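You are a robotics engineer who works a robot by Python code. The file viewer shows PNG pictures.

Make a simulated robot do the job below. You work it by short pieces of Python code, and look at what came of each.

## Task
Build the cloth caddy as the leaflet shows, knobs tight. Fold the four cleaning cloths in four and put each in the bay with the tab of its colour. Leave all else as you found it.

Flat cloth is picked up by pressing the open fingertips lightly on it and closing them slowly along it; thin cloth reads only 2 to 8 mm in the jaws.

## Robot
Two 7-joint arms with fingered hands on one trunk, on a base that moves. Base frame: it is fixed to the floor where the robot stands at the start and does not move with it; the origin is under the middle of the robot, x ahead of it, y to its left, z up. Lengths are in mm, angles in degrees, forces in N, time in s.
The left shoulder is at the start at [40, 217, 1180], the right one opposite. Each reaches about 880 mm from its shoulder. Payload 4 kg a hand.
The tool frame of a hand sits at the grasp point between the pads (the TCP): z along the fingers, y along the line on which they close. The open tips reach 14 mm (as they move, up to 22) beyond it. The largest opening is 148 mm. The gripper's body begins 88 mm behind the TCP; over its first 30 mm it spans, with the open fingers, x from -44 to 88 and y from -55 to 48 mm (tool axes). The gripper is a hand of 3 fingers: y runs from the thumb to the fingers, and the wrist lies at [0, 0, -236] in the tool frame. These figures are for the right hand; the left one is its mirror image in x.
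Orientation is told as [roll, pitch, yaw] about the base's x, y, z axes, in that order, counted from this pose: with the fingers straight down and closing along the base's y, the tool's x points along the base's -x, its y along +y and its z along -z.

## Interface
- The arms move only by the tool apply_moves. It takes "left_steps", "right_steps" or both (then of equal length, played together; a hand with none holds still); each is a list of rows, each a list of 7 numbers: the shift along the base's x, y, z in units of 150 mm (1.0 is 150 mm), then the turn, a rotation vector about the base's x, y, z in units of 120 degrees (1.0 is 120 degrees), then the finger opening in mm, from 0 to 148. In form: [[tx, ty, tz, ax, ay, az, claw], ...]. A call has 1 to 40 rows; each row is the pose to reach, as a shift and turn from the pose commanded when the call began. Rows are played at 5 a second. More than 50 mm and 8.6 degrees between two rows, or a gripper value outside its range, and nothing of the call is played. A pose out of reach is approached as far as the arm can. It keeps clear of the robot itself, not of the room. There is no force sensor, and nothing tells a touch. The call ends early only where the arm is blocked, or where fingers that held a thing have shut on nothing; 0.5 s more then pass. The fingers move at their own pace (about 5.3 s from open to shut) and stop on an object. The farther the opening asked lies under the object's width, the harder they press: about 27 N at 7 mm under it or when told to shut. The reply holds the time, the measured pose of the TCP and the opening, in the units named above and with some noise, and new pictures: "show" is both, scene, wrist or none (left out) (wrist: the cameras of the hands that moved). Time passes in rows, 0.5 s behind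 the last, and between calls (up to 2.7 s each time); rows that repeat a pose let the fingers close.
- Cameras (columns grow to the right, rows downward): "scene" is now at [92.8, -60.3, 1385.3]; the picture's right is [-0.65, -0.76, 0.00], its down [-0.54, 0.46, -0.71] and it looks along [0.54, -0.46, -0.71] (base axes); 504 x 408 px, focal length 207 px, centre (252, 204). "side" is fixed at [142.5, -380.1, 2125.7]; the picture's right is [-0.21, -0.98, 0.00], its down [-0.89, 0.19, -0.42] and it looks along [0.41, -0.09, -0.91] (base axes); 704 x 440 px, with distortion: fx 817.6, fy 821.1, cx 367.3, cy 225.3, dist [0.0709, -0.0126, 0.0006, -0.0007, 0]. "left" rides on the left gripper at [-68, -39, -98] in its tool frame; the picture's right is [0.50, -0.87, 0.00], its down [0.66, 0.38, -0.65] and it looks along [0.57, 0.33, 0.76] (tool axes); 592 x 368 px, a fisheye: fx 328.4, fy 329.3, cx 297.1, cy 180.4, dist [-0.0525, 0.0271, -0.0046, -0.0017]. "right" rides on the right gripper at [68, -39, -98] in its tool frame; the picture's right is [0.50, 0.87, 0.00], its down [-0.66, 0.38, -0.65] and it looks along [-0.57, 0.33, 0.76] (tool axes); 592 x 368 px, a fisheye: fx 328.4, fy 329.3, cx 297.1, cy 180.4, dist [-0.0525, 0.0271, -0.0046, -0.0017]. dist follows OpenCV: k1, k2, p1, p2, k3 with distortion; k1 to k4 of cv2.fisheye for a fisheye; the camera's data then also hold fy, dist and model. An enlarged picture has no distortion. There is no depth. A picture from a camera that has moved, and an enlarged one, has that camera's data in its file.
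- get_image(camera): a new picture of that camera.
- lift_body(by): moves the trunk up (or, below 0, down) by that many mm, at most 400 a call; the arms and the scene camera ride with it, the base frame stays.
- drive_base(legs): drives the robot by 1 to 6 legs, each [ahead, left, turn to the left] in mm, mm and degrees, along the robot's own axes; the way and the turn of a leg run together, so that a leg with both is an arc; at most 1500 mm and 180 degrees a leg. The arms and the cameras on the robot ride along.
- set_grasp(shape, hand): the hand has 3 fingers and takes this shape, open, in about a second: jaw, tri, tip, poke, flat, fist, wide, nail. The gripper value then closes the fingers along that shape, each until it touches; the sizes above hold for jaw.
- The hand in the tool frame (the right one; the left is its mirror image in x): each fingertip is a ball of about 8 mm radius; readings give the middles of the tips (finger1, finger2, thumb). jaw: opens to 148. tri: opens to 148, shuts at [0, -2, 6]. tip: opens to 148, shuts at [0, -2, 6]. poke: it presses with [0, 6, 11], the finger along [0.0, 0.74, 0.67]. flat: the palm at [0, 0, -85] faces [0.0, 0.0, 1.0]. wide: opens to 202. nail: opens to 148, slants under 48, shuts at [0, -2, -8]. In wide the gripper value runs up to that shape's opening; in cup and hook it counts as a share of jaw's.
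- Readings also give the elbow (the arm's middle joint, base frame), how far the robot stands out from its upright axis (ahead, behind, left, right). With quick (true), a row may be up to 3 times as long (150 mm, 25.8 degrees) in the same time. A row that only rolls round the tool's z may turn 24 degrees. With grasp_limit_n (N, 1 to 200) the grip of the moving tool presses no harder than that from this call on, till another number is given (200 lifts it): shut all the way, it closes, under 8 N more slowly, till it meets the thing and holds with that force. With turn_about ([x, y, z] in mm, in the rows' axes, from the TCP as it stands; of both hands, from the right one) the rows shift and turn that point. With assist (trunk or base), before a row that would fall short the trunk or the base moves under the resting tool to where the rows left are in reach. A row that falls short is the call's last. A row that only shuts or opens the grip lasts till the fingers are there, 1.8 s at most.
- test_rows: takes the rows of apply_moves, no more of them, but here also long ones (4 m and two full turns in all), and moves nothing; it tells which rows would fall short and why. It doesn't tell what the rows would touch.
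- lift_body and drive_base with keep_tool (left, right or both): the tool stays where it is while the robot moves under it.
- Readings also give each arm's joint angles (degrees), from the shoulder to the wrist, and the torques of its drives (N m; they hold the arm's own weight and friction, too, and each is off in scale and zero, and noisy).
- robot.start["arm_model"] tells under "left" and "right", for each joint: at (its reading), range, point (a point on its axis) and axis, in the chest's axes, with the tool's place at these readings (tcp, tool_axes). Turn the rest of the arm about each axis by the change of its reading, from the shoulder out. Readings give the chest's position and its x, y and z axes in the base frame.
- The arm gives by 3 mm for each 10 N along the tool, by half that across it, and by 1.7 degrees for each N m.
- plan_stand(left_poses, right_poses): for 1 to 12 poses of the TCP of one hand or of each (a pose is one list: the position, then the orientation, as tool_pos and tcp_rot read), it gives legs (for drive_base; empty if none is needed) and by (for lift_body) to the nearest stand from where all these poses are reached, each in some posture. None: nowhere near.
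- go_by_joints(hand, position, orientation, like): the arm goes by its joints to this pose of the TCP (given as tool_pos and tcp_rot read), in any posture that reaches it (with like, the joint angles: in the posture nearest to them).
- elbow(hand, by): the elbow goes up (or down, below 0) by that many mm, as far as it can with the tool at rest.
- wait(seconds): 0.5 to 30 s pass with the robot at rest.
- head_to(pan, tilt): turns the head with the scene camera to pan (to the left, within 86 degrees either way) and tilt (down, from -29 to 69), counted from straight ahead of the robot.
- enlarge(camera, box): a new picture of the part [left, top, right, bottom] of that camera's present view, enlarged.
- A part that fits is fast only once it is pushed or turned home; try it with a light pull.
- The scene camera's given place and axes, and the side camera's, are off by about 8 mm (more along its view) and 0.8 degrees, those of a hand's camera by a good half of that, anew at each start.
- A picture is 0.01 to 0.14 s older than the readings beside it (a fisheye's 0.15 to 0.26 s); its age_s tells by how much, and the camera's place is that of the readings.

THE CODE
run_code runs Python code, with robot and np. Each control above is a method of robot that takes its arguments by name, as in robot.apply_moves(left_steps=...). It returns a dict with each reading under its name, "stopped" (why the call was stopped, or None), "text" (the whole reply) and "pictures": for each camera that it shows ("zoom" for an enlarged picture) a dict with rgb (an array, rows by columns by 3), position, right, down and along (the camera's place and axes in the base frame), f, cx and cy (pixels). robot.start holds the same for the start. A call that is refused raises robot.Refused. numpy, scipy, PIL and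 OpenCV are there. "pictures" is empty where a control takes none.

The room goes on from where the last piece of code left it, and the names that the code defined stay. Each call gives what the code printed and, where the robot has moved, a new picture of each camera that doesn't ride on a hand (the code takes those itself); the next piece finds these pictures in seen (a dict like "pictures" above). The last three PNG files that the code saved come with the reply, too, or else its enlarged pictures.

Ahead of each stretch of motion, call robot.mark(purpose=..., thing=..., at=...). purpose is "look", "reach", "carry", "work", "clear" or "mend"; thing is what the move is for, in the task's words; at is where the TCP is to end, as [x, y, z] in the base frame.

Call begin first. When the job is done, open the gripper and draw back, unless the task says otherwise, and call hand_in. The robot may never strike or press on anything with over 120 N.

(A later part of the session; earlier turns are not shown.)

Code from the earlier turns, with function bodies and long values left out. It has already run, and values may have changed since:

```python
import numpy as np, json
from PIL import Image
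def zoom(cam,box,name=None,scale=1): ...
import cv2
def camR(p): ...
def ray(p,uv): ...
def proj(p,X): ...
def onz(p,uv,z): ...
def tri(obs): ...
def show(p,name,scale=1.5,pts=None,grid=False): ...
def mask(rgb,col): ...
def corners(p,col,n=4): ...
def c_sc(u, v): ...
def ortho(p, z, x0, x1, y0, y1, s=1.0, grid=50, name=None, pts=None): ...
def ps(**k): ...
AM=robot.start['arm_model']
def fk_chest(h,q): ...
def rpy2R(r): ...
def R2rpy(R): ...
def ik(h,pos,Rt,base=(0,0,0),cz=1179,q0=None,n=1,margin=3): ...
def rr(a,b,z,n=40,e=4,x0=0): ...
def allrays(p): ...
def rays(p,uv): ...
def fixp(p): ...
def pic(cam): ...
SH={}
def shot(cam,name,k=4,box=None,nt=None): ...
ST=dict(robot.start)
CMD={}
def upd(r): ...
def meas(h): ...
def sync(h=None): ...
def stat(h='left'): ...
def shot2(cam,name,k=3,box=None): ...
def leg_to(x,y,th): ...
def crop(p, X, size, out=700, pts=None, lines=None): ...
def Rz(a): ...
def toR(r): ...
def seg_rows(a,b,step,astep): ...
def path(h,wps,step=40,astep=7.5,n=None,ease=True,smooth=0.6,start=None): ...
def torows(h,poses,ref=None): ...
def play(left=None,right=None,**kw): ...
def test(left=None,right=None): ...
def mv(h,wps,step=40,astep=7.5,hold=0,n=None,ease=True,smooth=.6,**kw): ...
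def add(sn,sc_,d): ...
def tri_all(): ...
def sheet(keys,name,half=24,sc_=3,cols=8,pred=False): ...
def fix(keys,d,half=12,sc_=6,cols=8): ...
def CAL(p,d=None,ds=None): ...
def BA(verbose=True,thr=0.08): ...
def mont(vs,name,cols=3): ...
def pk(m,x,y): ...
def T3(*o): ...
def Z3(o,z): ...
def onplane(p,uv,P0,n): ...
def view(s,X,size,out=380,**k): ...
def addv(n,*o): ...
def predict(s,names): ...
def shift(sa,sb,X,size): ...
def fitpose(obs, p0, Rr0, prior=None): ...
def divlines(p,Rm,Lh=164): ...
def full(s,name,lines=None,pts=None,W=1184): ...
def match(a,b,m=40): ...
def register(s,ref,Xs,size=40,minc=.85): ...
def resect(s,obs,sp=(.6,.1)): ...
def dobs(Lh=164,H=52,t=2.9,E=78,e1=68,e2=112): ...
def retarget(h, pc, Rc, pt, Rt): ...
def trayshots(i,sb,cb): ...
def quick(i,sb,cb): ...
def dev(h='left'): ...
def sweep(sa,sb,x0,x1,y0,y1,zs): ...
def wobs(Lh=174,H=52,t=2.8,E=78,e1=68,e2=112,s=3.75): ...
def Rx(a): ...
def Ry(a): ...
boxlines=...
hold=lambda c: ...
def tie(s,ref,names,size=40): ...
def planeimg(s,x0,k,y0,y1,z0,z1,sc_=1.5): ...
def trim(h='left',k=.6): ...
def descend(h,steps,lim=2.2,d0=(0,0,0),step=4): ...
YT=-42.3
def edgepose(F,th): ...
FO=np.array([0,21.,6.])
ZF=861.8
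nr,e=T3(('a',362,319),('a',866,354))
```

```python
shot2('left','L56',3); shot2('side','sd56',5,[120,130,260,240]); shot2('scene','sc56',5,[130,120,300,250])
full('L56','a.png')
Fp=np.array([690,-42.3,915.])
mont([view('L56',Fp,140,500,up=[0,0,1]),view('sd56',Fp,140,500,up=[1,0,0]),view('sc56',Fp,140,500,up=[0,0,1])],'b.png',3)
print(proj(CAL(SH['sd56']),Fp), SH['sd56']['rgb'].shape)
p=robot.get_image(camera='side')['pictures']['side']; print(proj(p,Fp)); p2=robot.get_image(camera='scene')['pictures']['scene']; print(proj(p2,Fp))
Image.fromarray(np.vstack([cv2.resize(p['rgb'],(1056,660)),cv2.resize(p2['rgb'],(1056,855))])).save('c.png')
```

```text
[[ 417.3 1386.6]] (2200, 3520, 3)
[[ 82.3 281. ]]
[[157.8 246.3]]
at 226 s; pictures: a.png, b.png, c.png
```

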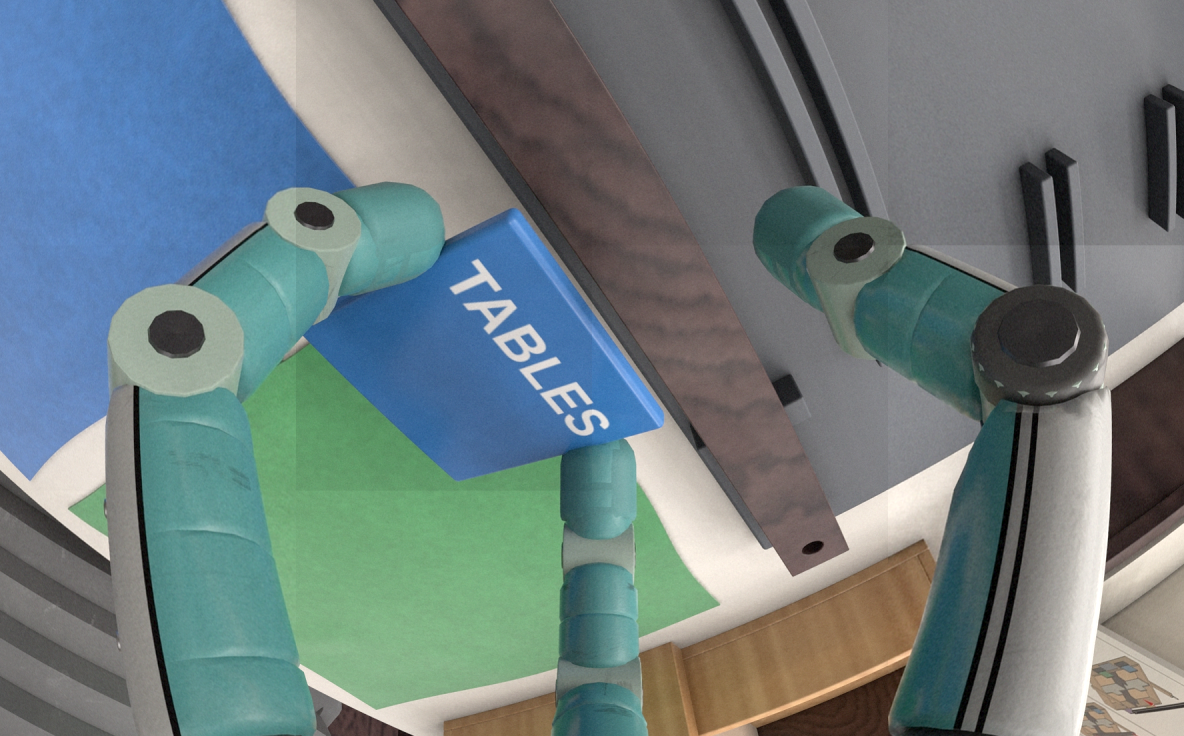

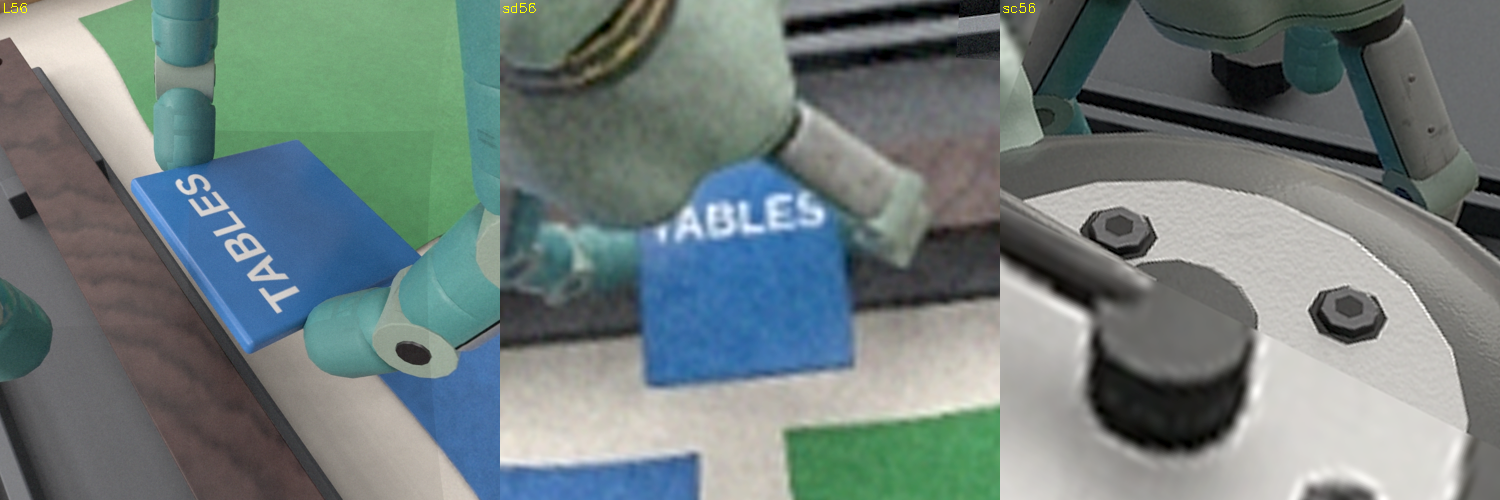

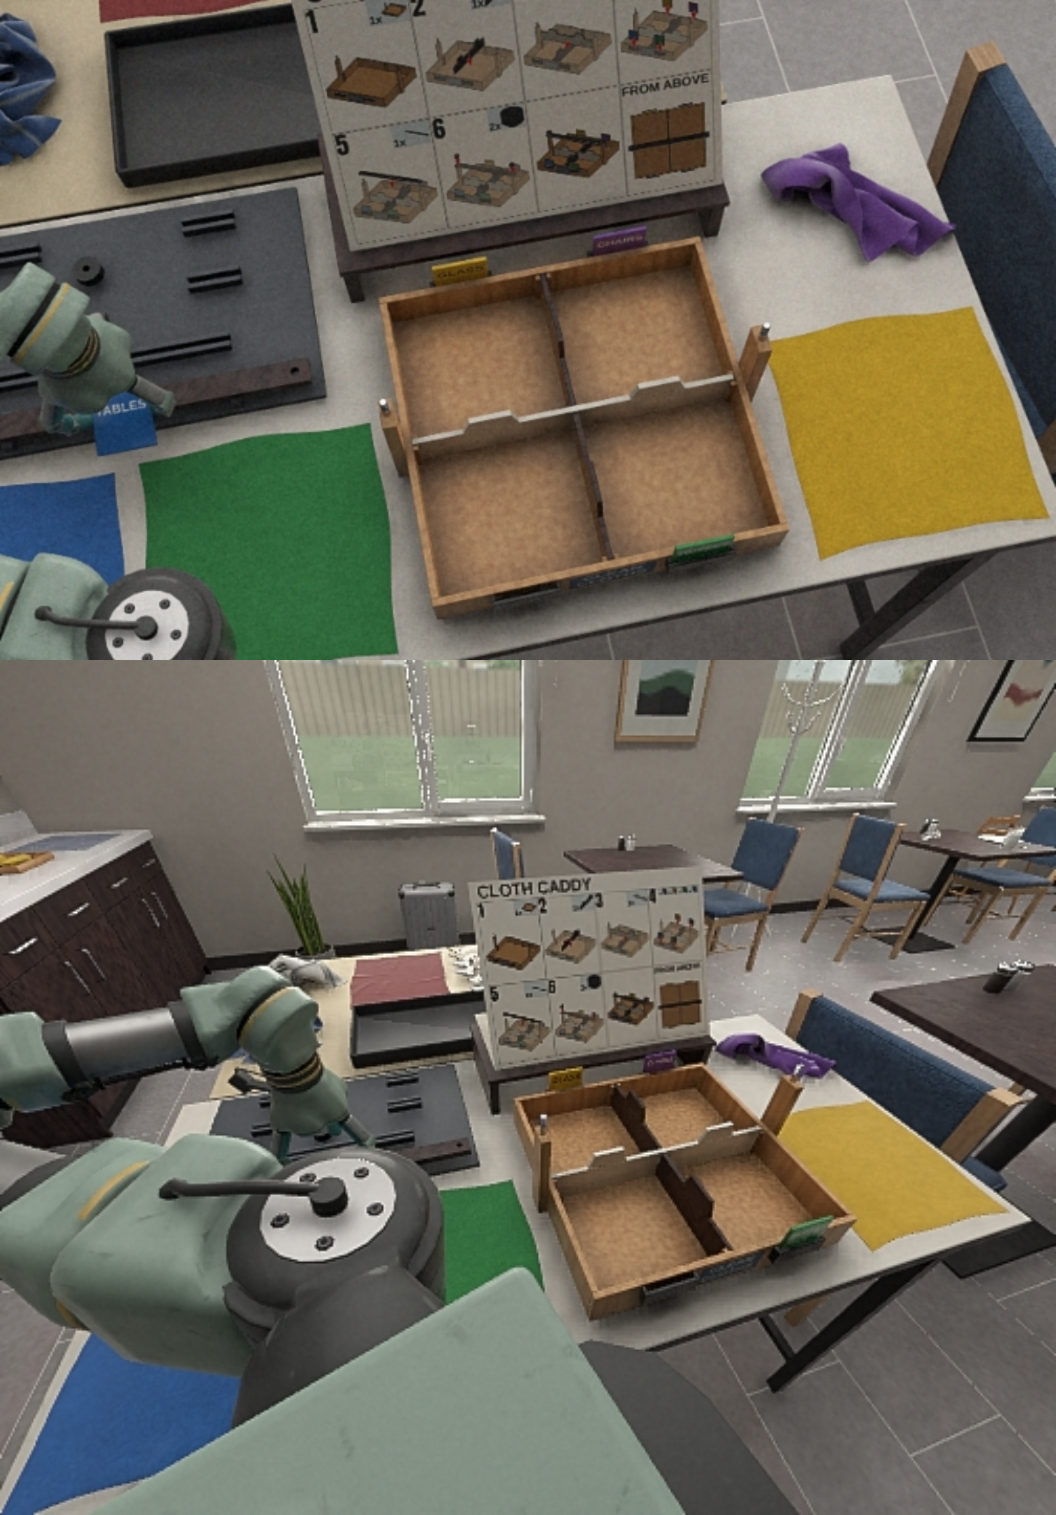

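```python
# model: X along tab up, Y left, Z face normal (text side), origin centre of the text face
obs=[((30,30,0),('a',509,210)),((30,-30,0),('a',655,429)),((-30,-30,0),('a',458,481)),((-30,30,0),('b',648,386)),((-30,-30,0),('b',853,367))]
pT,RT=fitpose(obs,np.array([680,-42,920.]),Ry(-20))
print(pT,R2rpy(RT@toR(0)) , RT.round(3))
print('tilt',np.degrees(np.arcsin(RT[2,0])))
p,Rm=meas('left')
for s in (1,-1):
    r=8+ST['left_grip_width']/2
    tip=p+Rm@[s*.866*r,.5*r,6]; print(tip.round(1),(RT.T@(tip-pT)).round(1))
print({k:v for k,v in ST.items() if 'left' in k})
```

```text
fit res [0.1 2.2 0.1 1.1 0.1] sd [0.26, 0.29, 0.49, 0.96, 0.89, 0.39]
[680.8 -41.7 921.1] [ -1.3 -15.1  -0. ] [[ 1.   0.  -0.3]
 [-0.   1.   0. ]
 [ 0.3 -0.   1. ]]
tilt 15.051954192090347
[690.1 -78.2 924.6] [  9.9 -36.5   0.1]
[690.3  -6.7 924.7] [10.  35.   1.8]
{'left_tool_pos': [709.9, -42.5, 933.2], 'left_tcp_rot': [-7.2, -0.1, 89.9], 'left_grip_width': 66.5, 'left_shape': 'jaw', 'left_fingertips': [[-36.9, 20.2, 6.2], [35.9, 19.8, 6.0], [-0.3, -41.4, 6.0]], 'left_joint angles': [84.2, 142.9, -91.2, 135.0, -126.1, 96.7, 38.1], 'left_joint torques': [-7.61, 0.76, 5.78, 0.13, -0.1, -0.03, -0.07], 'left_elbow': [543.0, 199.0, 1200.0], 'trunk travel left (down, up)': [-343.0, 162.0], "left joints allow a turn about the tool's z of": [230.0, -170.0], 'stopped in row 14 (left hand)': 'the held thing left the tool; the commanded pose is now the measured one', 'stopped in row 2 (left hand)': 'the held thing left the tool; the commanded pose is now the measured one'}
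at 226 s; pictures: none, as the robot has not moved
```

```python
B=(159.5,-148.2,-74.3)
print(AM['left']['range'])
q0=ST['left_joint angles']
for cz in (1179,1260,1330):
  for th in (-15,-8,0,7,15):
    out=[]
    for F in [(462,-250,940),(480,-413,912),(437,-413,925),(422,-413,955),(422,-413,927)]:
        p,Rm=edgepose(F,th); e,q,el=ik('left',p,Rm,B,cz,q0,1,2); out.append(round(e,1))
    print(cz,th,out,q.round(0),el.round(0))
Image.new('RGB',(8,8)).save('t.png')
```

```text
[[-66.0, 170.0], [-23.0, 147.0], [-147.0, 147.0], [2.0, 144.0], [-164.0, 164.0], [-164.0, 164.0], [-172.0, 172.0]]
1179 -15 [np.float64(47.6), np.float64(0.0), np.float64(0.0), np.float64(0.0), np.float64(0.0)] [  86.   61.  -90.  135. -113.   91.  121.] [ 726. -243. 1164.]
1179 -8 [np.float64(62.1), np.float64(0.0), np.float64(0.0), np.float64(0.0), np.float64(0.0)] [  86.   56.  -89.  137. -120.  100.  124.] [ 716. -270. 1164.]
1179 0 [np.float64(77.2), np.float64(0.0), np.float64(0.0), np.float64(0.0), np.float64(0.0)] [  86.   50.  -88.  139. -129.  111.  127.] [ 700. -304. 1163.]
1179 7 [np.float64(88.4), np.float64(0.0), np.float64(0.0), np.float64(0.0), np.float64(0.0)] [  88.   45.  -90.  140. -134.  120.  129.] [ 682. -335. 1170.]
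1179 15 [np.float64(97.7), np.float64(0.0), np.float64(0.0), np.float64(0.0), np.float64(0.0)] [  87.   38.  -90.  141. -143.  134.  127.] [ 655. -368. 1164.]
1260 -15 [np.float64(34.5), np.float64(0.0), np.float64(0.0), np.float64(0.0), np.float64(0.0)] [  82.   59. -104.  131. -120.   76.  125.] [ 722. -252. 1224.]
1260 -8 [np.float64(50.2), np.float64(0.0), np.float64(0.0), np.float64(0.0), np.float64(0.0)] [  82.   55. -103.  134. -128.   86.  130.] [ 712. -275. 1222.]
1260 0 [np.float64(66.4), np.float64(0.0), np.float64(0.0), np.float64(0.0), np.float64(0.0)] [  82.   49. -102.  136. -137.   98.  133.] [ 696. -306. 1218.]
1260 7 [np.float64(77.8), np.float64(0.0), np.float64(0.0), np.float64(0.0), np.float64(0.0)] [  77.   44.  -96.  137. -147.  115.  130.] [ 679. -328. 1194.]
1260 15 [np.float64(85.6), np.float64(0.0), np.float64(0.0), np.float64(0.0), np.float64(0.0)] [  81.   37. -102.  138. -151.  122.  134.] [ 652. -366. 1205.]
1330 -15 [np.float64(11.1), np.float64(0.0), np.float64(0.0), np.float64(0.0), np.float64(0.0)] [  90.   51. -130.  125. -121.   53.  137.] [ 705. -295. 1311.]
1330 -8 [np.float64(27.1), np.float64(0.0), np.float64(0.0), np.float64(0.0), np.float64(0.0)] [  79.   51. -114.  128. -133.   73.  136.] [ 702. -291. 1273.]
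1330 0 [np.float64(43.4), np.float64(0.0), np.float64(0.0), np.float64(0.0), np.float64(0.0)] [  78.   46. -113.  130. -142.   86.  139.] [ 687. -316. 1265.]
1330 7 [np.float64(54.2), np.float64(0.0), np.float64(0.0), np.float64(0.0), np.float64(0.0)] [  76.   42. -110.  131. -150.  100.  138.] [ 670. -336. 1249.]
1330 15 [np.float64(60.1), np.float64(0.0), np.float64(0.0), np.float64(0.0), np.float64(0.0)] [  74.   36. -109.  131. -158.  115.  137.] [ 645. -361. 1235.]
at 226 s; pictures: t.png
```

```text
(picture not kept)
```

```python
ims=[]
for n in ['L53','L54','L56']:
    s=SH[n]; im=s['rgb']; k=im.shape[1]/1184
    print(n,s['st']['clock'],s['st']['left_tool_pos'],s['st']['left_grip_width'],s['st']['left_tcp_rot'])
    c=im[int(160*k):int(560*k),int(280*k):int(720*k)]
    ims.append(cv2.resize(c,(550,500)))
Image.fromarray(np.hstack(ims)).save('a.png')
```

```text
L53 219.1 [708.5, -42.0, 887.2] 79.5 [-6.5, 0.3, 89.9]
L54 223.8 [700.7, -42.5, 881.8] 66.2 [-7.2, -0.1, 89.9]
L56 226.1 [709.9, -42.5, 933.2] 66.5 [-7.2, -0.1, 89.9]
at 226 s; pictures: a.png
```

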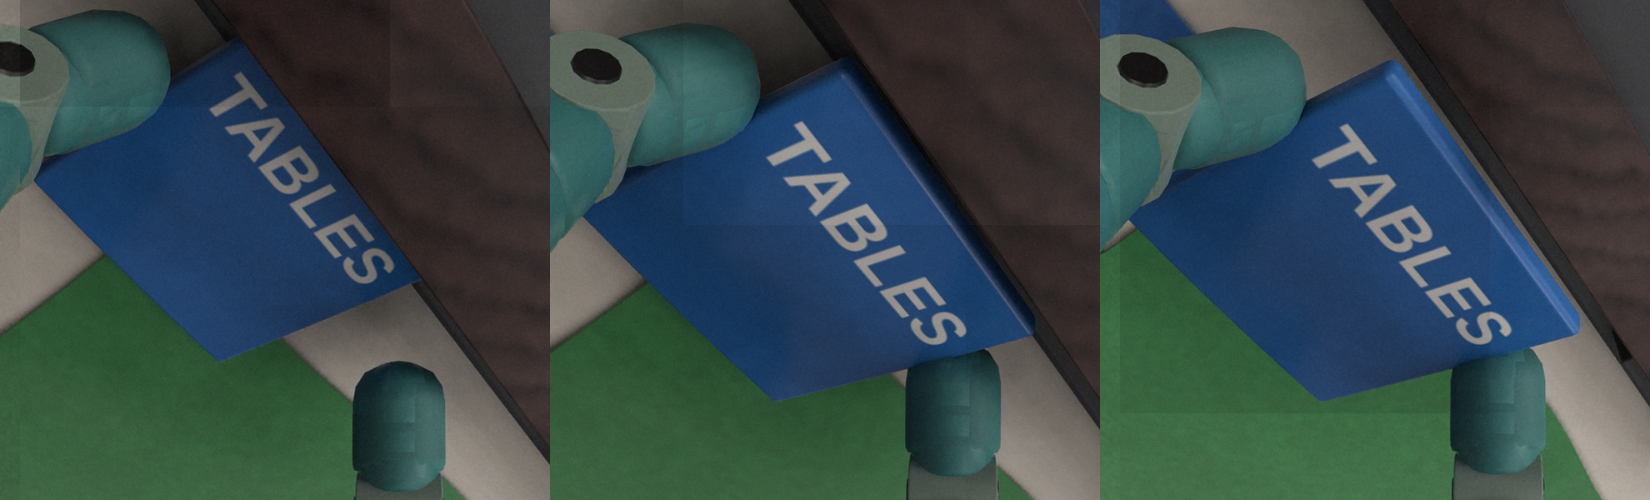

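```python
W=[(690,-200,950),(680,-350,968),(650,-413,968),(530,-413,966),(486,-413,945),(484,-413,909)]
wps=[edgepose(F,7)+(None,) for F in W]
ps=path('left',wps,18,7.5,None,True,.6); print(len(ps))
q=ST['left_joint angles']; worst=0
for p_,R_,g in ps[::3]:
    e,q,el=ik('left',p_,R_,B,1179,q,1,2); worst=max(worst,e)
    print(p_.round(0),round(e,1),q.round(0),el.round(0))
Image.new('RGB',(8,8)).save('t.png')
```

```text
35
[710. -50. 935.] 0.0 [  85.  141.  -92.  135. -127.   97.   40.] [ 551.  195. 1202.]
[710. -97. 942.] 0.0 [  85.  133.  -90.  137. -128.  101.   48.] [ 595.  167. 1200.]
[ 710. -149.  951.] 0.0 [  85.  123.  -87.  137. -129.  105.   55.] [ 642.  127. 1197.]
[ 710. -201.  959.] 0.0 [  85.  113.  -84.  135. -130.  110.   61.] [ 682.   78. 1193.]
[ 707. -254.  965.] 0.0 [  85.  103.  -82.  132. -132.  114.   65.] [ 712.   23. 1188.]
[ 703. -306.  971.] 0.0 [  85.   94.  -80.  128. -133.  119.   68.] [ 733.  -33. 1184.]
[ 696. -357.  976.] 0.0 [  86.   85.  -80.  123. -135.  122.   69.] [ 743.  -90. 1180.]
[ 673. -404.  976.] 0.0 [  87.   76.  -80.  119. -137.  124.   73.] [ 745. -145. 1178.]
[ 626. -413.  976.] 0.0 [  86.   71.  -79.  125. -137.  126.   82.] [ 742. -176. 1175.]
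[ 574. -413.  975.] 0.0 [  85.   66.  -78.  131. -137.  129.   93.] [ 735. -212. 1171.]
[ 524. -413.  962.] 0.0 [  82.   59.  -77.  136. -139.  131.  103.] [ 722. -254. 1158.]
[ 505. -413.  925.] 0.0 [  77.   56.  -78.  137. -143.  128.  109.] [ 714. -269. 1133.]
at 226 s; pictures: t.png
```

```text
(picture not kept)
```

```python
robot.mark(purpose='carry',thing='blue tab',at=[504,-413,917])
r=play(left=ps); stat('left'); dev('left')
trayshots(57,[280,300,420,430],[240,190,420,330])
full('L57','a.png')
Fp=np.array([460,-413,905.])
mont([view('L57',Fp,140,500,up=[0,0,1]),view('sd57',Fp,140,500,up=[1,0,0]),view('sc57',Fp,140,500,up=[0,0,1])],'b.png',3)
```

```text
left t 234.2 pos [503.7, -413.3, 917.2] rot [-7.0, -0.1, 89.9] w 66.5 q [73.5, 55.1, -74.0, 137.9, -146.3, 132.5, 106.4] stopped None
dev [-0.4 -0.3 -0.3] [ 0.1 -0.  -0.1] tq [11.33, 2.83, 5.32, 0.2, 0.04, 0.12, 0.02]
sc57 reg 8 [0.0, 0.11, 0.06, -0.06, 0.01, 0.03] res [0.1 0.1 0.1 0.2 0.  0.1 0.2 0.2]
at 234 s; pictures: scene, side, a.png, b.png
```

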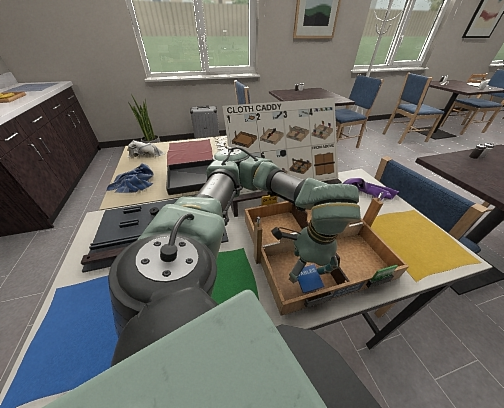

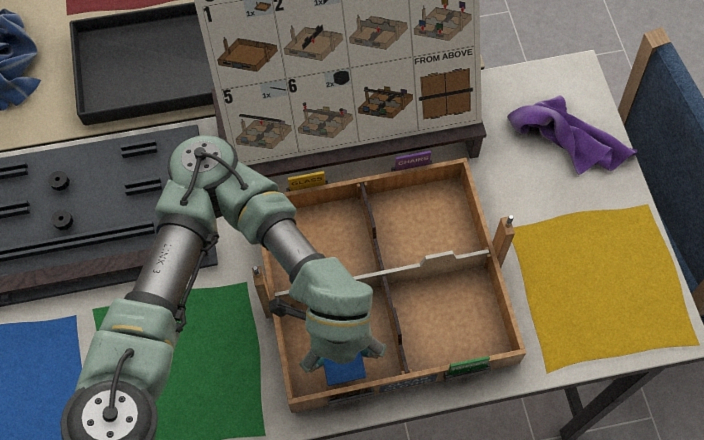

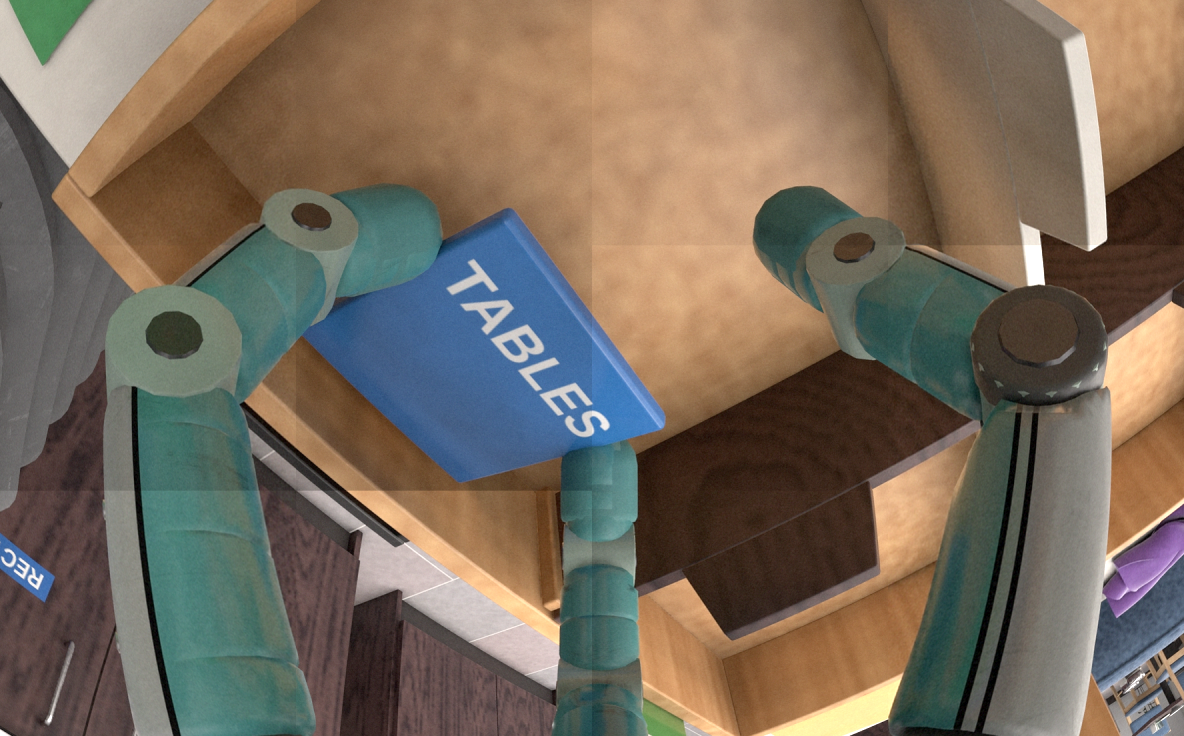

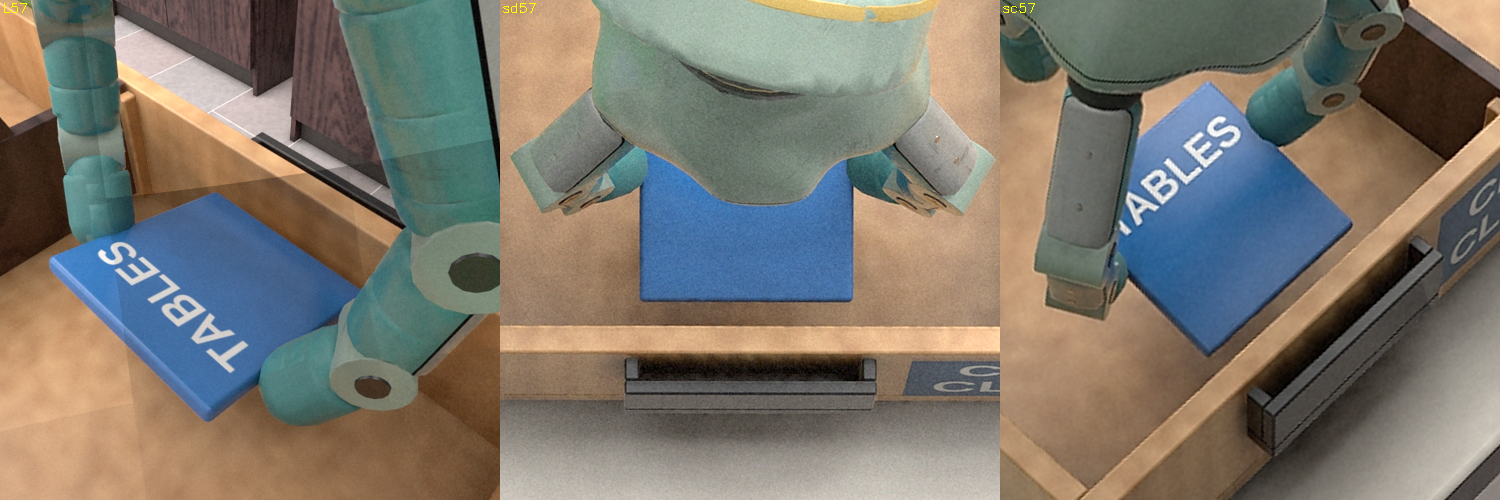

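```python
obs=[((30,30,0),('a',508,209)),((30,-30,0),('a',657,428)),((-30,-30,0),('a',460,482)),((-30,30,0),('b',640,299)),((-30,-30,0),('b',853,299)),((-30,30,0),('b',1207,351)),((-30,-30,0),('b',1352,223)),((30,-30,0),('b',1210,82))]
pT,RT=fitpose(obs,np.array([475,-413,905.]),Ry(-15))
print(pT,R2rpy(RT@toR(0)))
print('foot',pT+RT@[-30,30,0],pT+RT@[-30,-30,0])
p,Rm=meas('left')
for t in ST['left_fingertips'][:2]:
    tip=p+Rm@np.array(t); print(tip.round(1),(RT.T@(tip-pT)).round(1))
print(Z3(('b',640,326),911),Z3(('b',853,326),911),Z3(('b',750,353),911))
print(Z3(('b',626,370),906),Z3(('b',876,370),906),Z3(('b',750,381),906))
Image.new('RGB',(8,8)).save('t.png')
```

```text
fit res [1.2 3.4 0.4 0.3 0.4 0.6 0.6 1. ] sd [0.22, 0.33, 0.53, 0.93, 0.73, 0.36]
[ 475.7 -412.1  908. ] [  2.5 -13.2   0. ]
foot [ 446.1 -382.1  902.5] [ 446.8 -442.1  899.9]
[ 484.5 -376.4  908.6] [ 8.7 35.6 -3. ]
[ 483.5 -447.7  909.5] [  8.  -35.6   1.2]
[ 436.3 -382.4  911. ] [ 436.8 -441.6  911. ] [ 428.8 -412.9  911. ]
[ 424.9 -378.7  906. ] [ 425.4 -448.2  906. ] [ 422.  -413.1  906. ]
at 234 s; pictures: t.png
```

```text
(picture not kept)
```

```python
robot.mark(purpose='work',thing='blue tab (swing it upright)',at=[443,-413,965])
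W=[(476.5,906),(474.4,909.5),(471.5,917),(468,922.5),(463.5,927),(455,931),(446,931),(437.5,931)]
wps=[edgepose((x,-413.6,z),7)+(None,) for x,z in W]
r=mv('left',wps,step=5,smooth=.3); dev('left')
trayshots(58,[280,300,420,430],[240,190,420,330])
Fp=np.array([440,-413,920.])
mont([view('L58',Fp,140,500,up=[0,0,1]),view('sd58',Fp,140,500,up=[1,0,0]),view('sc58',Fp,140,500,up=[0,0,1])],'b.png',3)
```

```text
left t 237.7 pos [457.9, -413.9, 939.8] rot [-7.1, -0.1, 89.9] w 66.0 q [79.3, 46.8, -76.0, 140.3, -142.3, 135.3, 116.1] stopped None
dev [ 0.3 -0.3  0.3] [ 0.1 -0.1 -0.1] tq [11.83, 1.0, 4.92, -0.06, -0.03, 0.06, 0.08]
sc58 reg 6 [-0.06, 0.11, -0.23, -0.07, 0.0, 0.03] res [0.  0.  0.1 0.2 0.2 0.3]
at 238 s; pictures: scene, side, b.png
```

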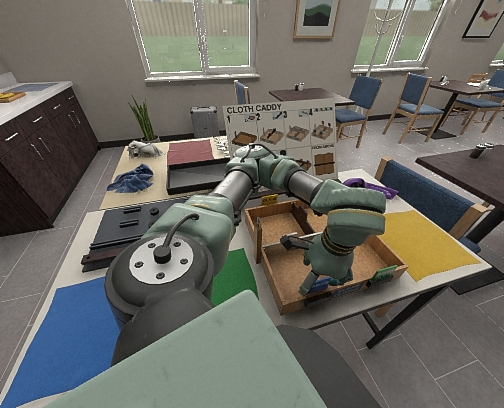

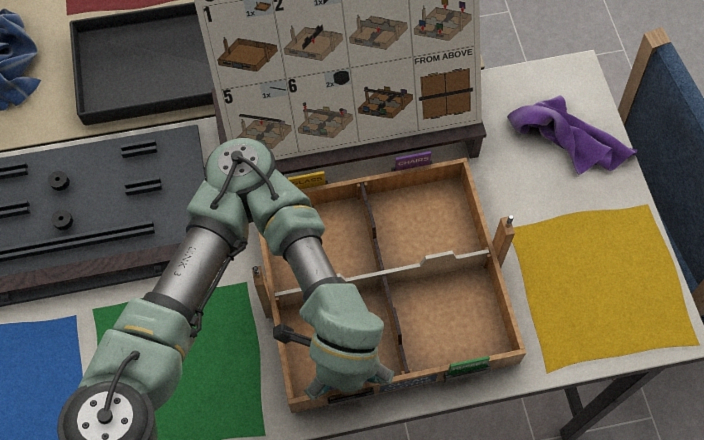

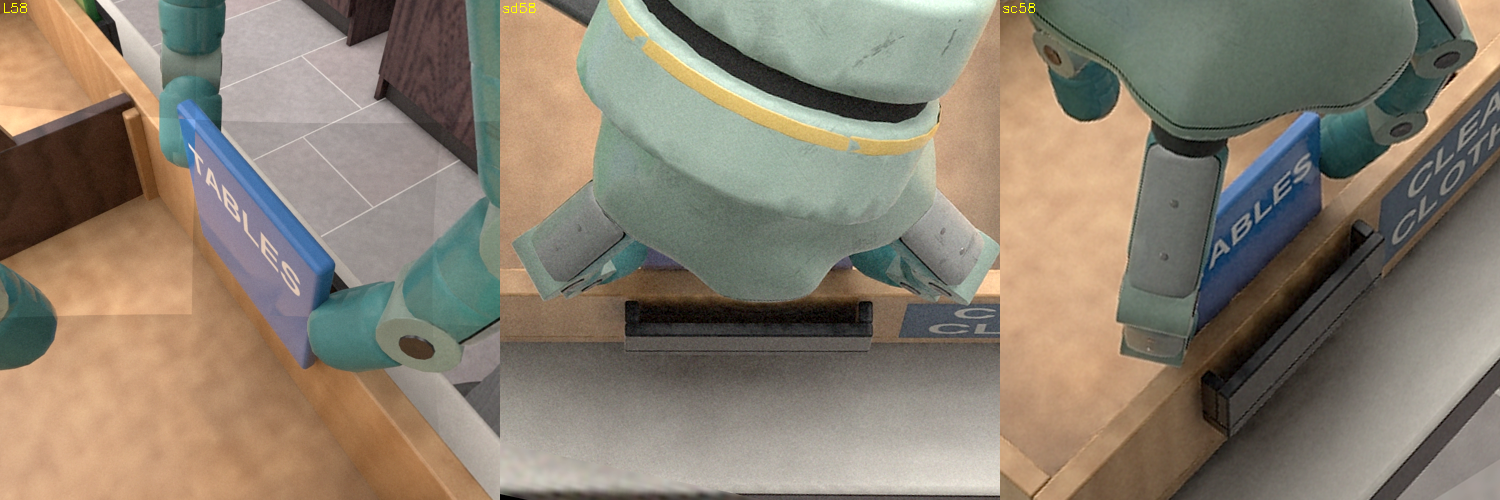

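```python
robot.mark(purpose='carry',thing='blue tab',at=[443.5,-413.6,962])
W=[(438.5,952),(436,958),(426,958),(423.5,953)]
wps=[edgepose((x,-413.6,z),7)+(None,) for x,z in W]
r=mv('left',wps,step=8,smooth=.3); dev('left')
trayshots(59,[280,330,420,430],[240,190,420,330])
Fp=np.array([426,-413,935.])
mont([view('L59',Fp,110,600,up=[0,0,1]),view('sd59',Fp,110,600,up=[1,0,0]),view('sc59',Fp,110,600,up=[0,0,1])],'b.png',3)
```

```text
left t 240.0 pos [443.3, -413.9, 961.8] rot [-7.0, -0.1, 89.9] w 66.5 q [83.1, 44.0, -76.1, 140.6, -138.1, 135.5, 119.8] stopped None
dev [-0.3 -0.3  0.3] [ 0.1 -0.  -0.1] tq [11.84, 1.15, 5.05, -0.21, -0.12, -0.13, -0.02]
sc59 reg 6 [-0.02, 0.06, -0.25, -0.06, 0.01, 0.03] res [0.  0.1 0.  0.2 0.2 0.2]
at 240 s; pictures: scene, side, b.png
```

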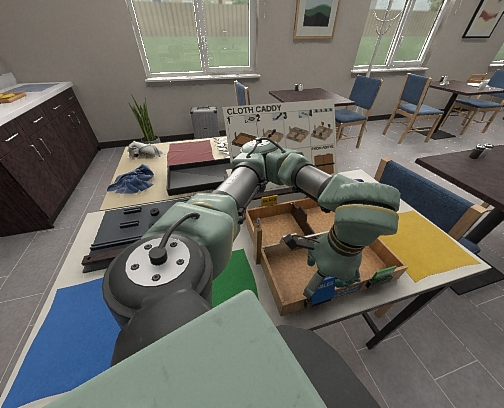

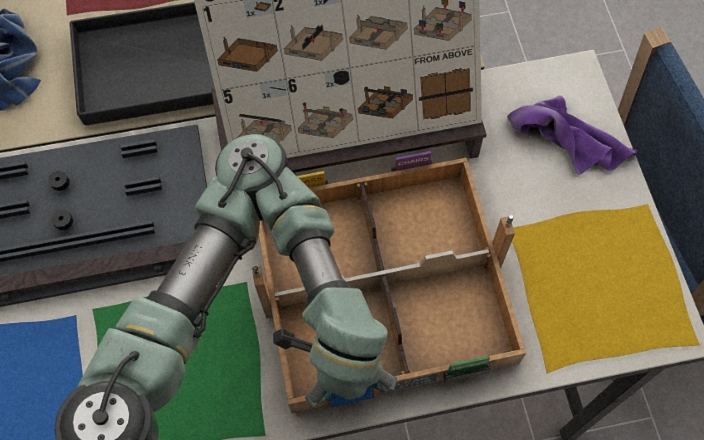

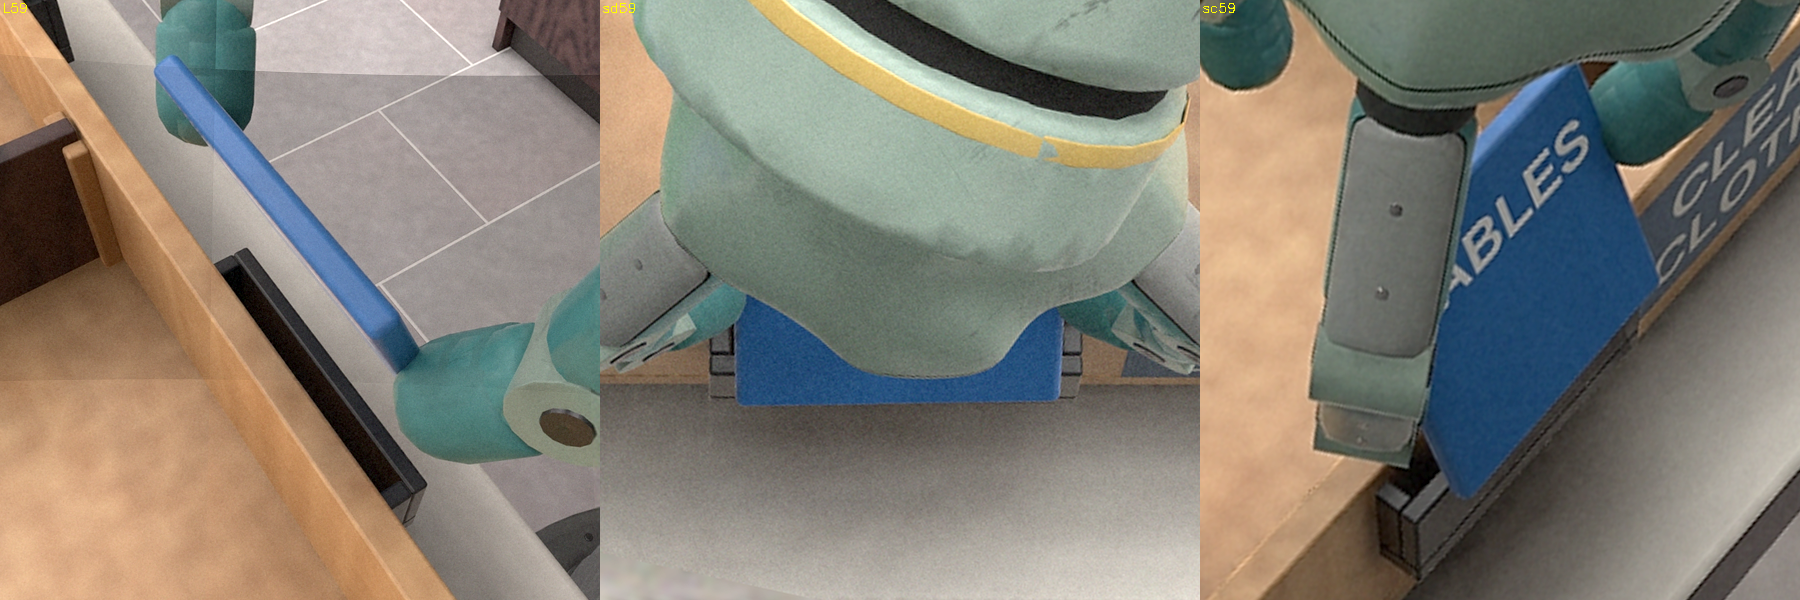

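```python
obs=[((-30,30,0),('b',737,406)),((-30,-30,0),('b',1061,399)),((-30,30,0),('b',1466,501)),((-30,-30,0),('b',1660,288)),((30,-30,0),('b',1573,66)),((30,-30,-4.5),('b',154,67)),((30,-30,0),('b',174,55)),((30,30,-4.5),('b',374,340)),((30,30,0),('b',398,322))]
pT,RT=fitpose(obs,np.array([422,-413,945.]),Ry(-70))
print(pT,RT.round(3).tolist(),'tilt',np.degrees(np.arctan2(RT[2,0],RT[0,0])))
print('foot',pT+RT@[-30,30,-2.25],pT+RT@[-30,-30,-2.25])
p,Rm=meas('left')
for t in ST['left_fingertips'][:2]:
    tip=p+Rm@np.array(t); print(tip.round(1),(RT.T@(tip-pT)).round(1))
np.set_printoptions(precision=2,suppress=True)
L=boxlines(pT+RT@[0,0,-4.5],RT,60,60,4.5)+hold((425.4,-413.4))
mont([view('L59',Fp,110,600,up=[0,0,1],lines=L),view('sd59',Fp,110,600,up=[1,0,0],lines=L),view('sc59',Fp,110,600,up=[0,0,1],lines=L)],'c.png',3)
```

```text
fit res [0.5 0.3 1.1 0.2 2.3 0.8 0.6 0.5 0.6] sd [0.2, 0.31, 0.61, 0.38, 0.58, 0.38]
[ 420.7 -413.3  944.2] [[0.324, -0.014, -0.946], [0.011, 1.0, -0.011], [0.946, -0.007, 0.324]] tilt 71.09681919277209
foot [ 412.7 -383.6  914.9] [ 413.5 -443.6  915.3]
[ 424.1 -377.   953.2] [10.  36.2 -0.7]
[ 424.1 -448.7  953.1] [  9.2 -35.5   0. ]
at 240 s; pictures: c.png
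```

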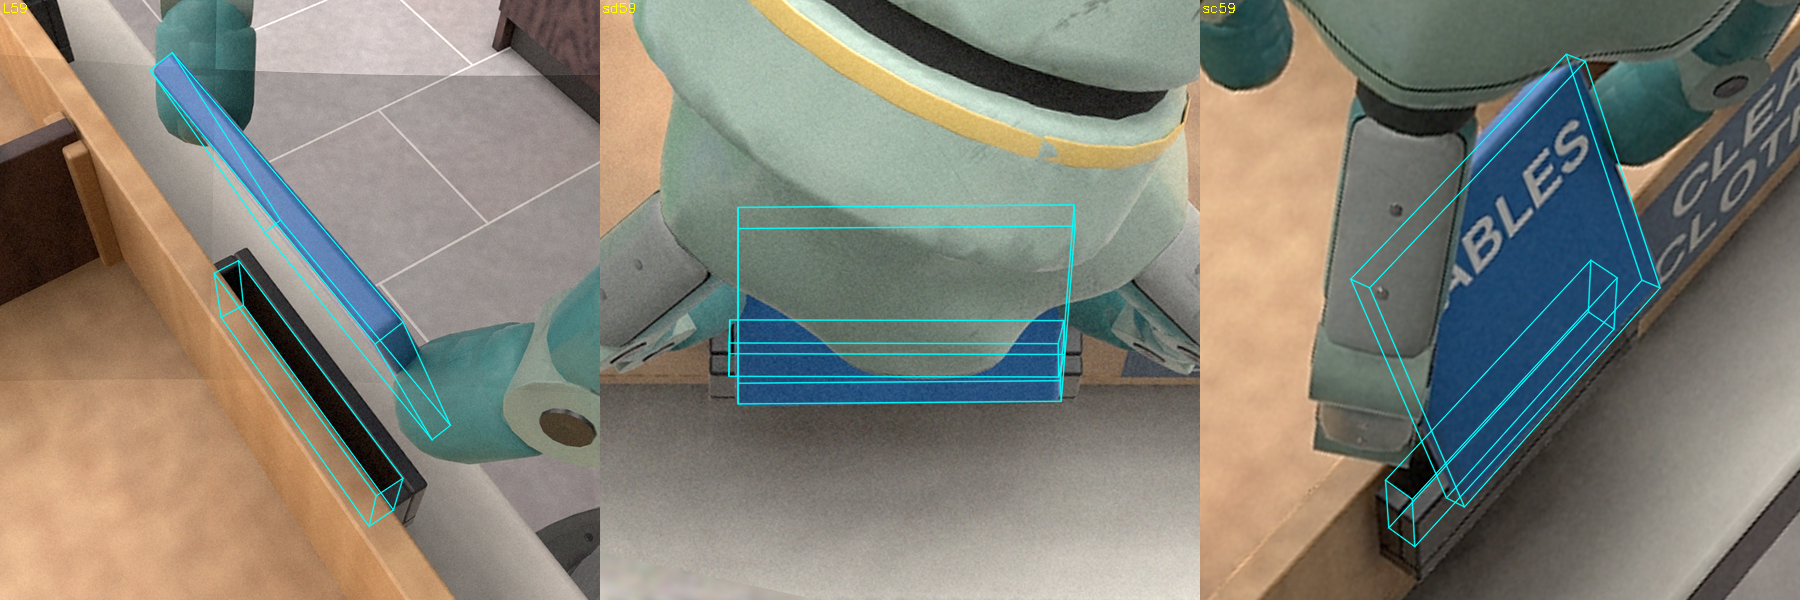

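```python
foot=pT+RT@[-30,0,-2.25]
Rv=Rz(.32)@Ry(-89)
dR=Ry(-(89-71.1)); dR=Rz(-.3)@dR
tgt=np.array([425.2,foot[1]+.4,914.5])
pn=tgt+dR@(CMD['left'][0]-foot); Rn=dR@CMD['left'][1]
q=ST['left_joint angles']
for dz in (0,-27):
    e,q,el=ik('left',pn+[0,0,dz],Rn,B,1179,q,1,2); print(round(e,1),q.round(0),el.round(0))
print(pn,R2rpy(Rn))
ps=path('left',[(pn,Rn,None)],10,4); test(left=ps+[[pn+[0,0,-27],Rn,66.]])
```

```text
0.0 [  93.   30.  -93.  140. -146.  146.  126.] [ 620. -404. 1196.]
0.0 [  90.   30.  -96.  140. -150.  144.  127.] [ 619. -405. 1176.]
[ 439.98 -413.28  968.04] [-24.9   0.   89.7]
test: every row is in reach
left fingertips at the last pose, as now bent (base frame): [[423.0, -377.0, 927.0], [424.0, -448.0, 928.0], [479.0, -413.0, 953.0]]
at 240 s; pictures: scene, side
```

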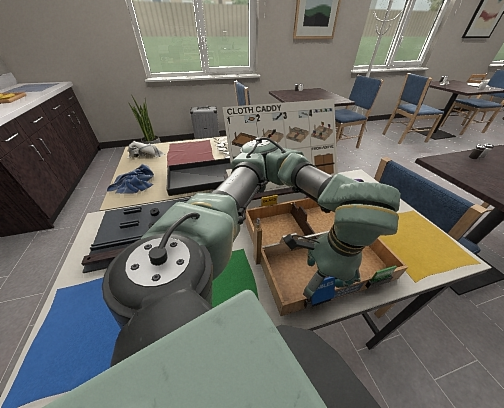

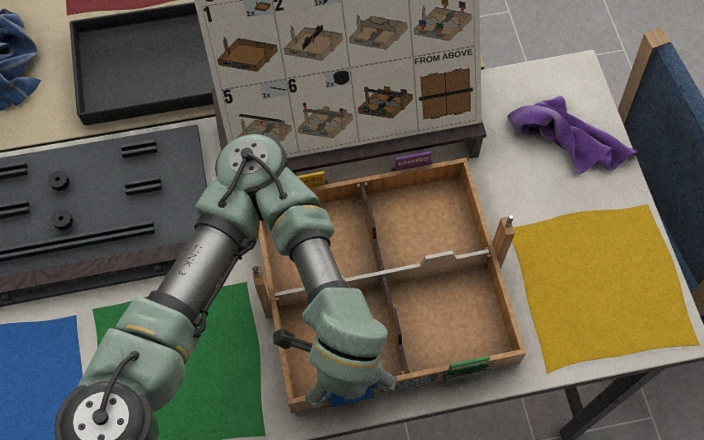

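```python
r=play(left=ps); stat('left'); dev('left')
trayshots(60,[280,330,420,430],[240,190,420,330])
Fp=np.array([426,-413,925.])
p2=tgt+dR@(pT-foot); R2=dR@RT
L=boxlines(p2+R2@[0,0,-4.5],R2,60,60,4.5)+hold((425.4,-413.4))
mont([view('L60',Fp,110,600,up=[0,0,1]),view('sd60',Fp,110,600,up=[1,0,0]),view('sc60',Fp,110,600,up=[0,0,1]),view('L60',Fp,110,600,up=[0,0,1],lines=L),view('sd60',Fp,110,600,up=[1,0,0],lines=L),view('sc60',Fp,110,600,up=[0,0,1],lines=L)],'b.png',3)
```

```text
left t 242.0 pos [439.5, -413.4, 968.1] rot [-24.9, -0.1, 89.8] w 66.5 q [98.6, 29.8, -97.1, 140.8, -137.1, 136.8, 133.3] stopped None
dev [-0.5 -0.1  0.1] [ 0.1 -0.   0.1] tq [14.62, -0.45, 4.11, -0.87, 0.1, 0.18, 0.08]
sc60 reg 2 [-0.08, -0.03, 0.06, -0.02, -0.01, -0.01] res [0. 0.]
at 242 s; pictures: scene, side, b.png
```

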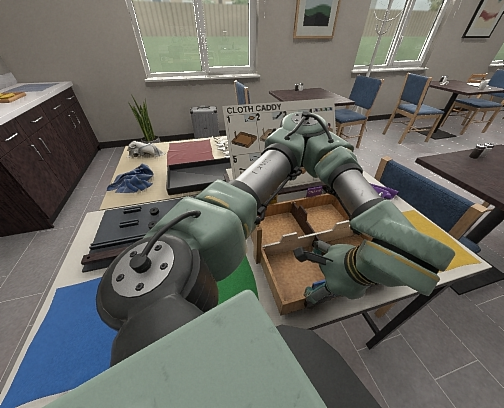

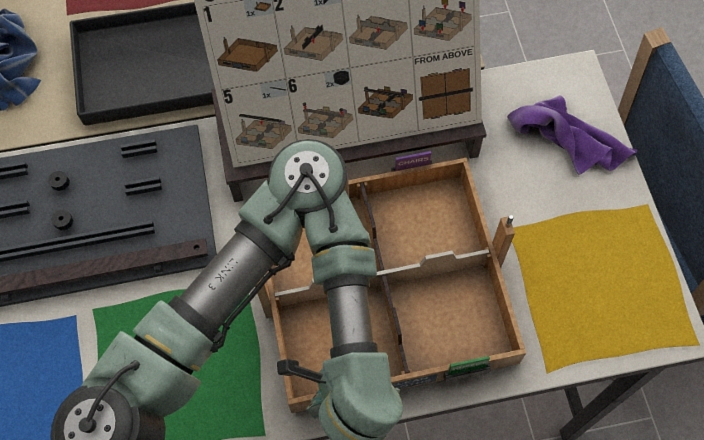

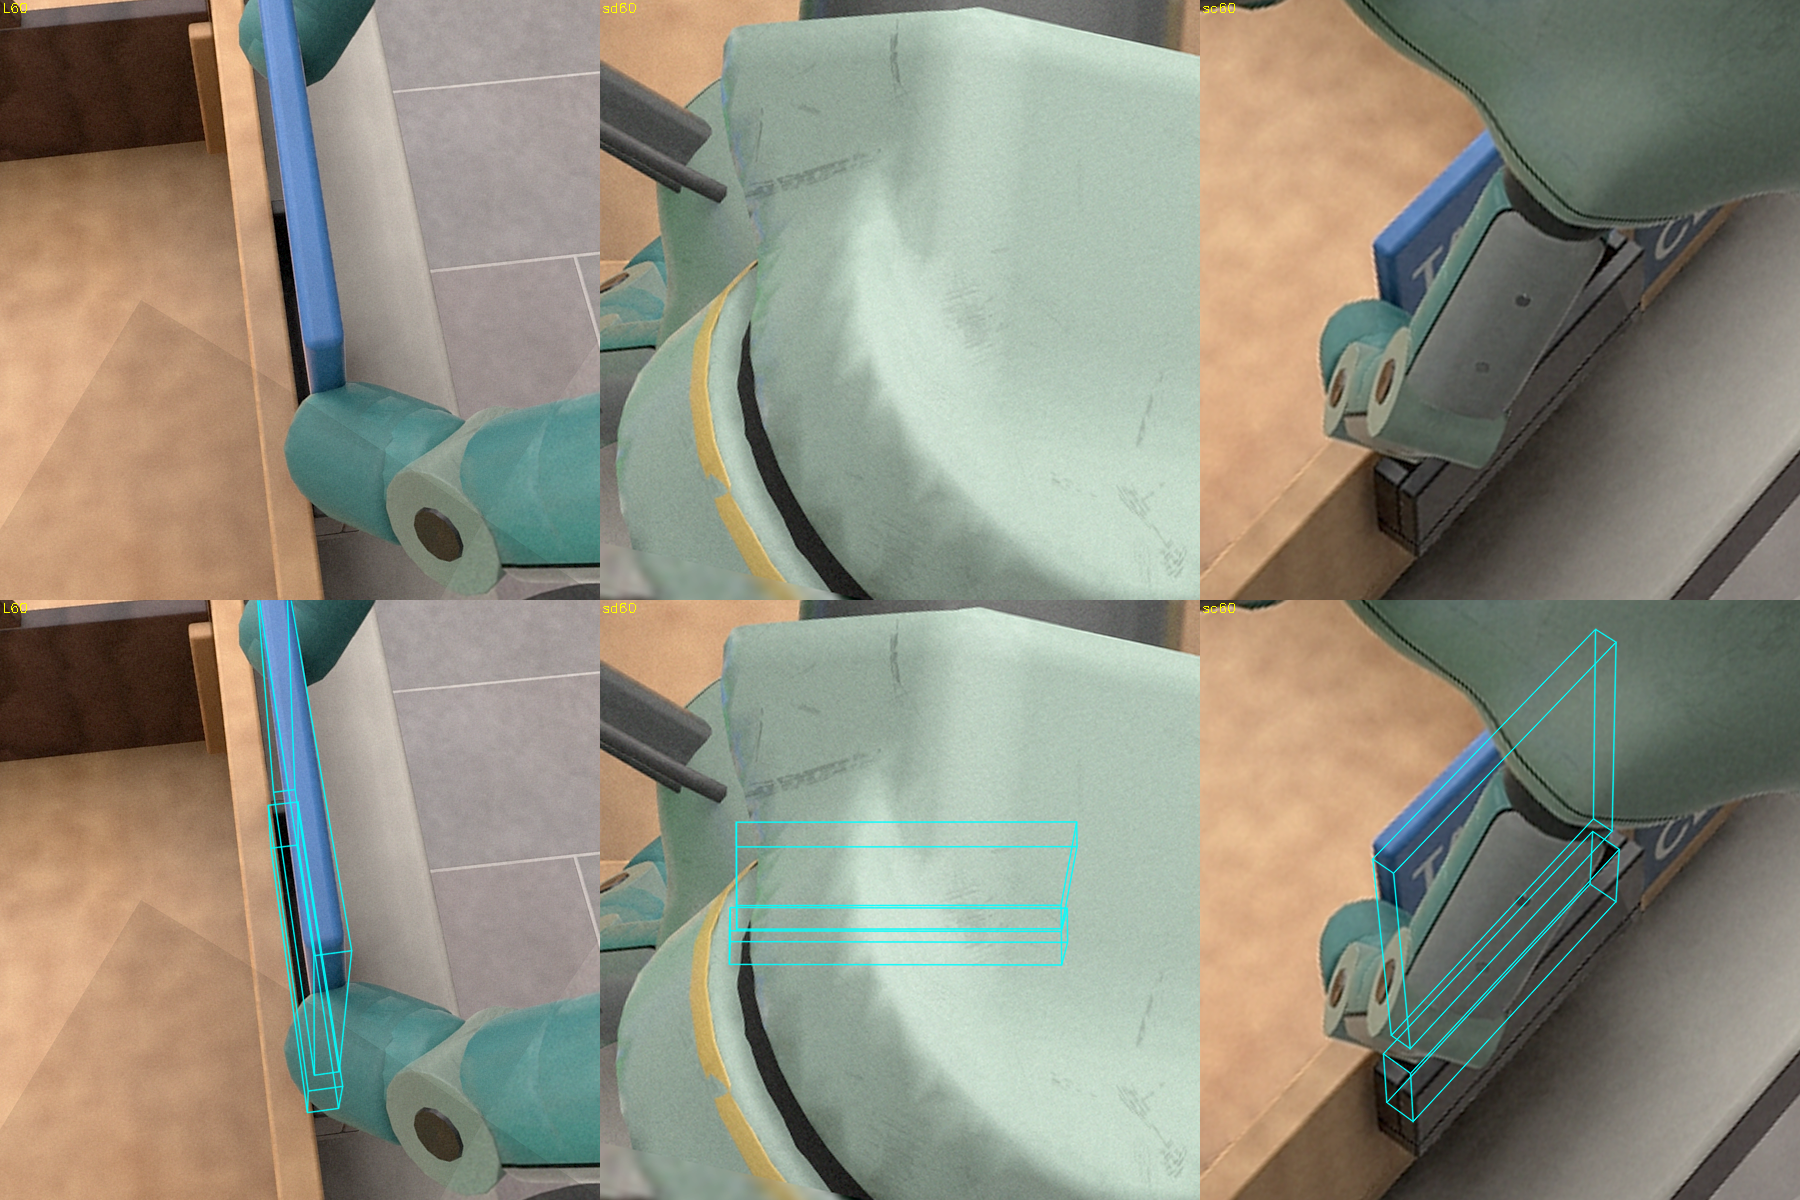

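```python
print(CAL(SH['L60'])['position'])
mont([view('L60',[426,-425,925],60,900,up=[0,0,1]),view('L60',[426,-392,935],45,900,up=[0,0,1])],'a.png',2)
```

```text
[ 434.84 -344.92 1069.91]
at 242 s; pictures: a.png
```

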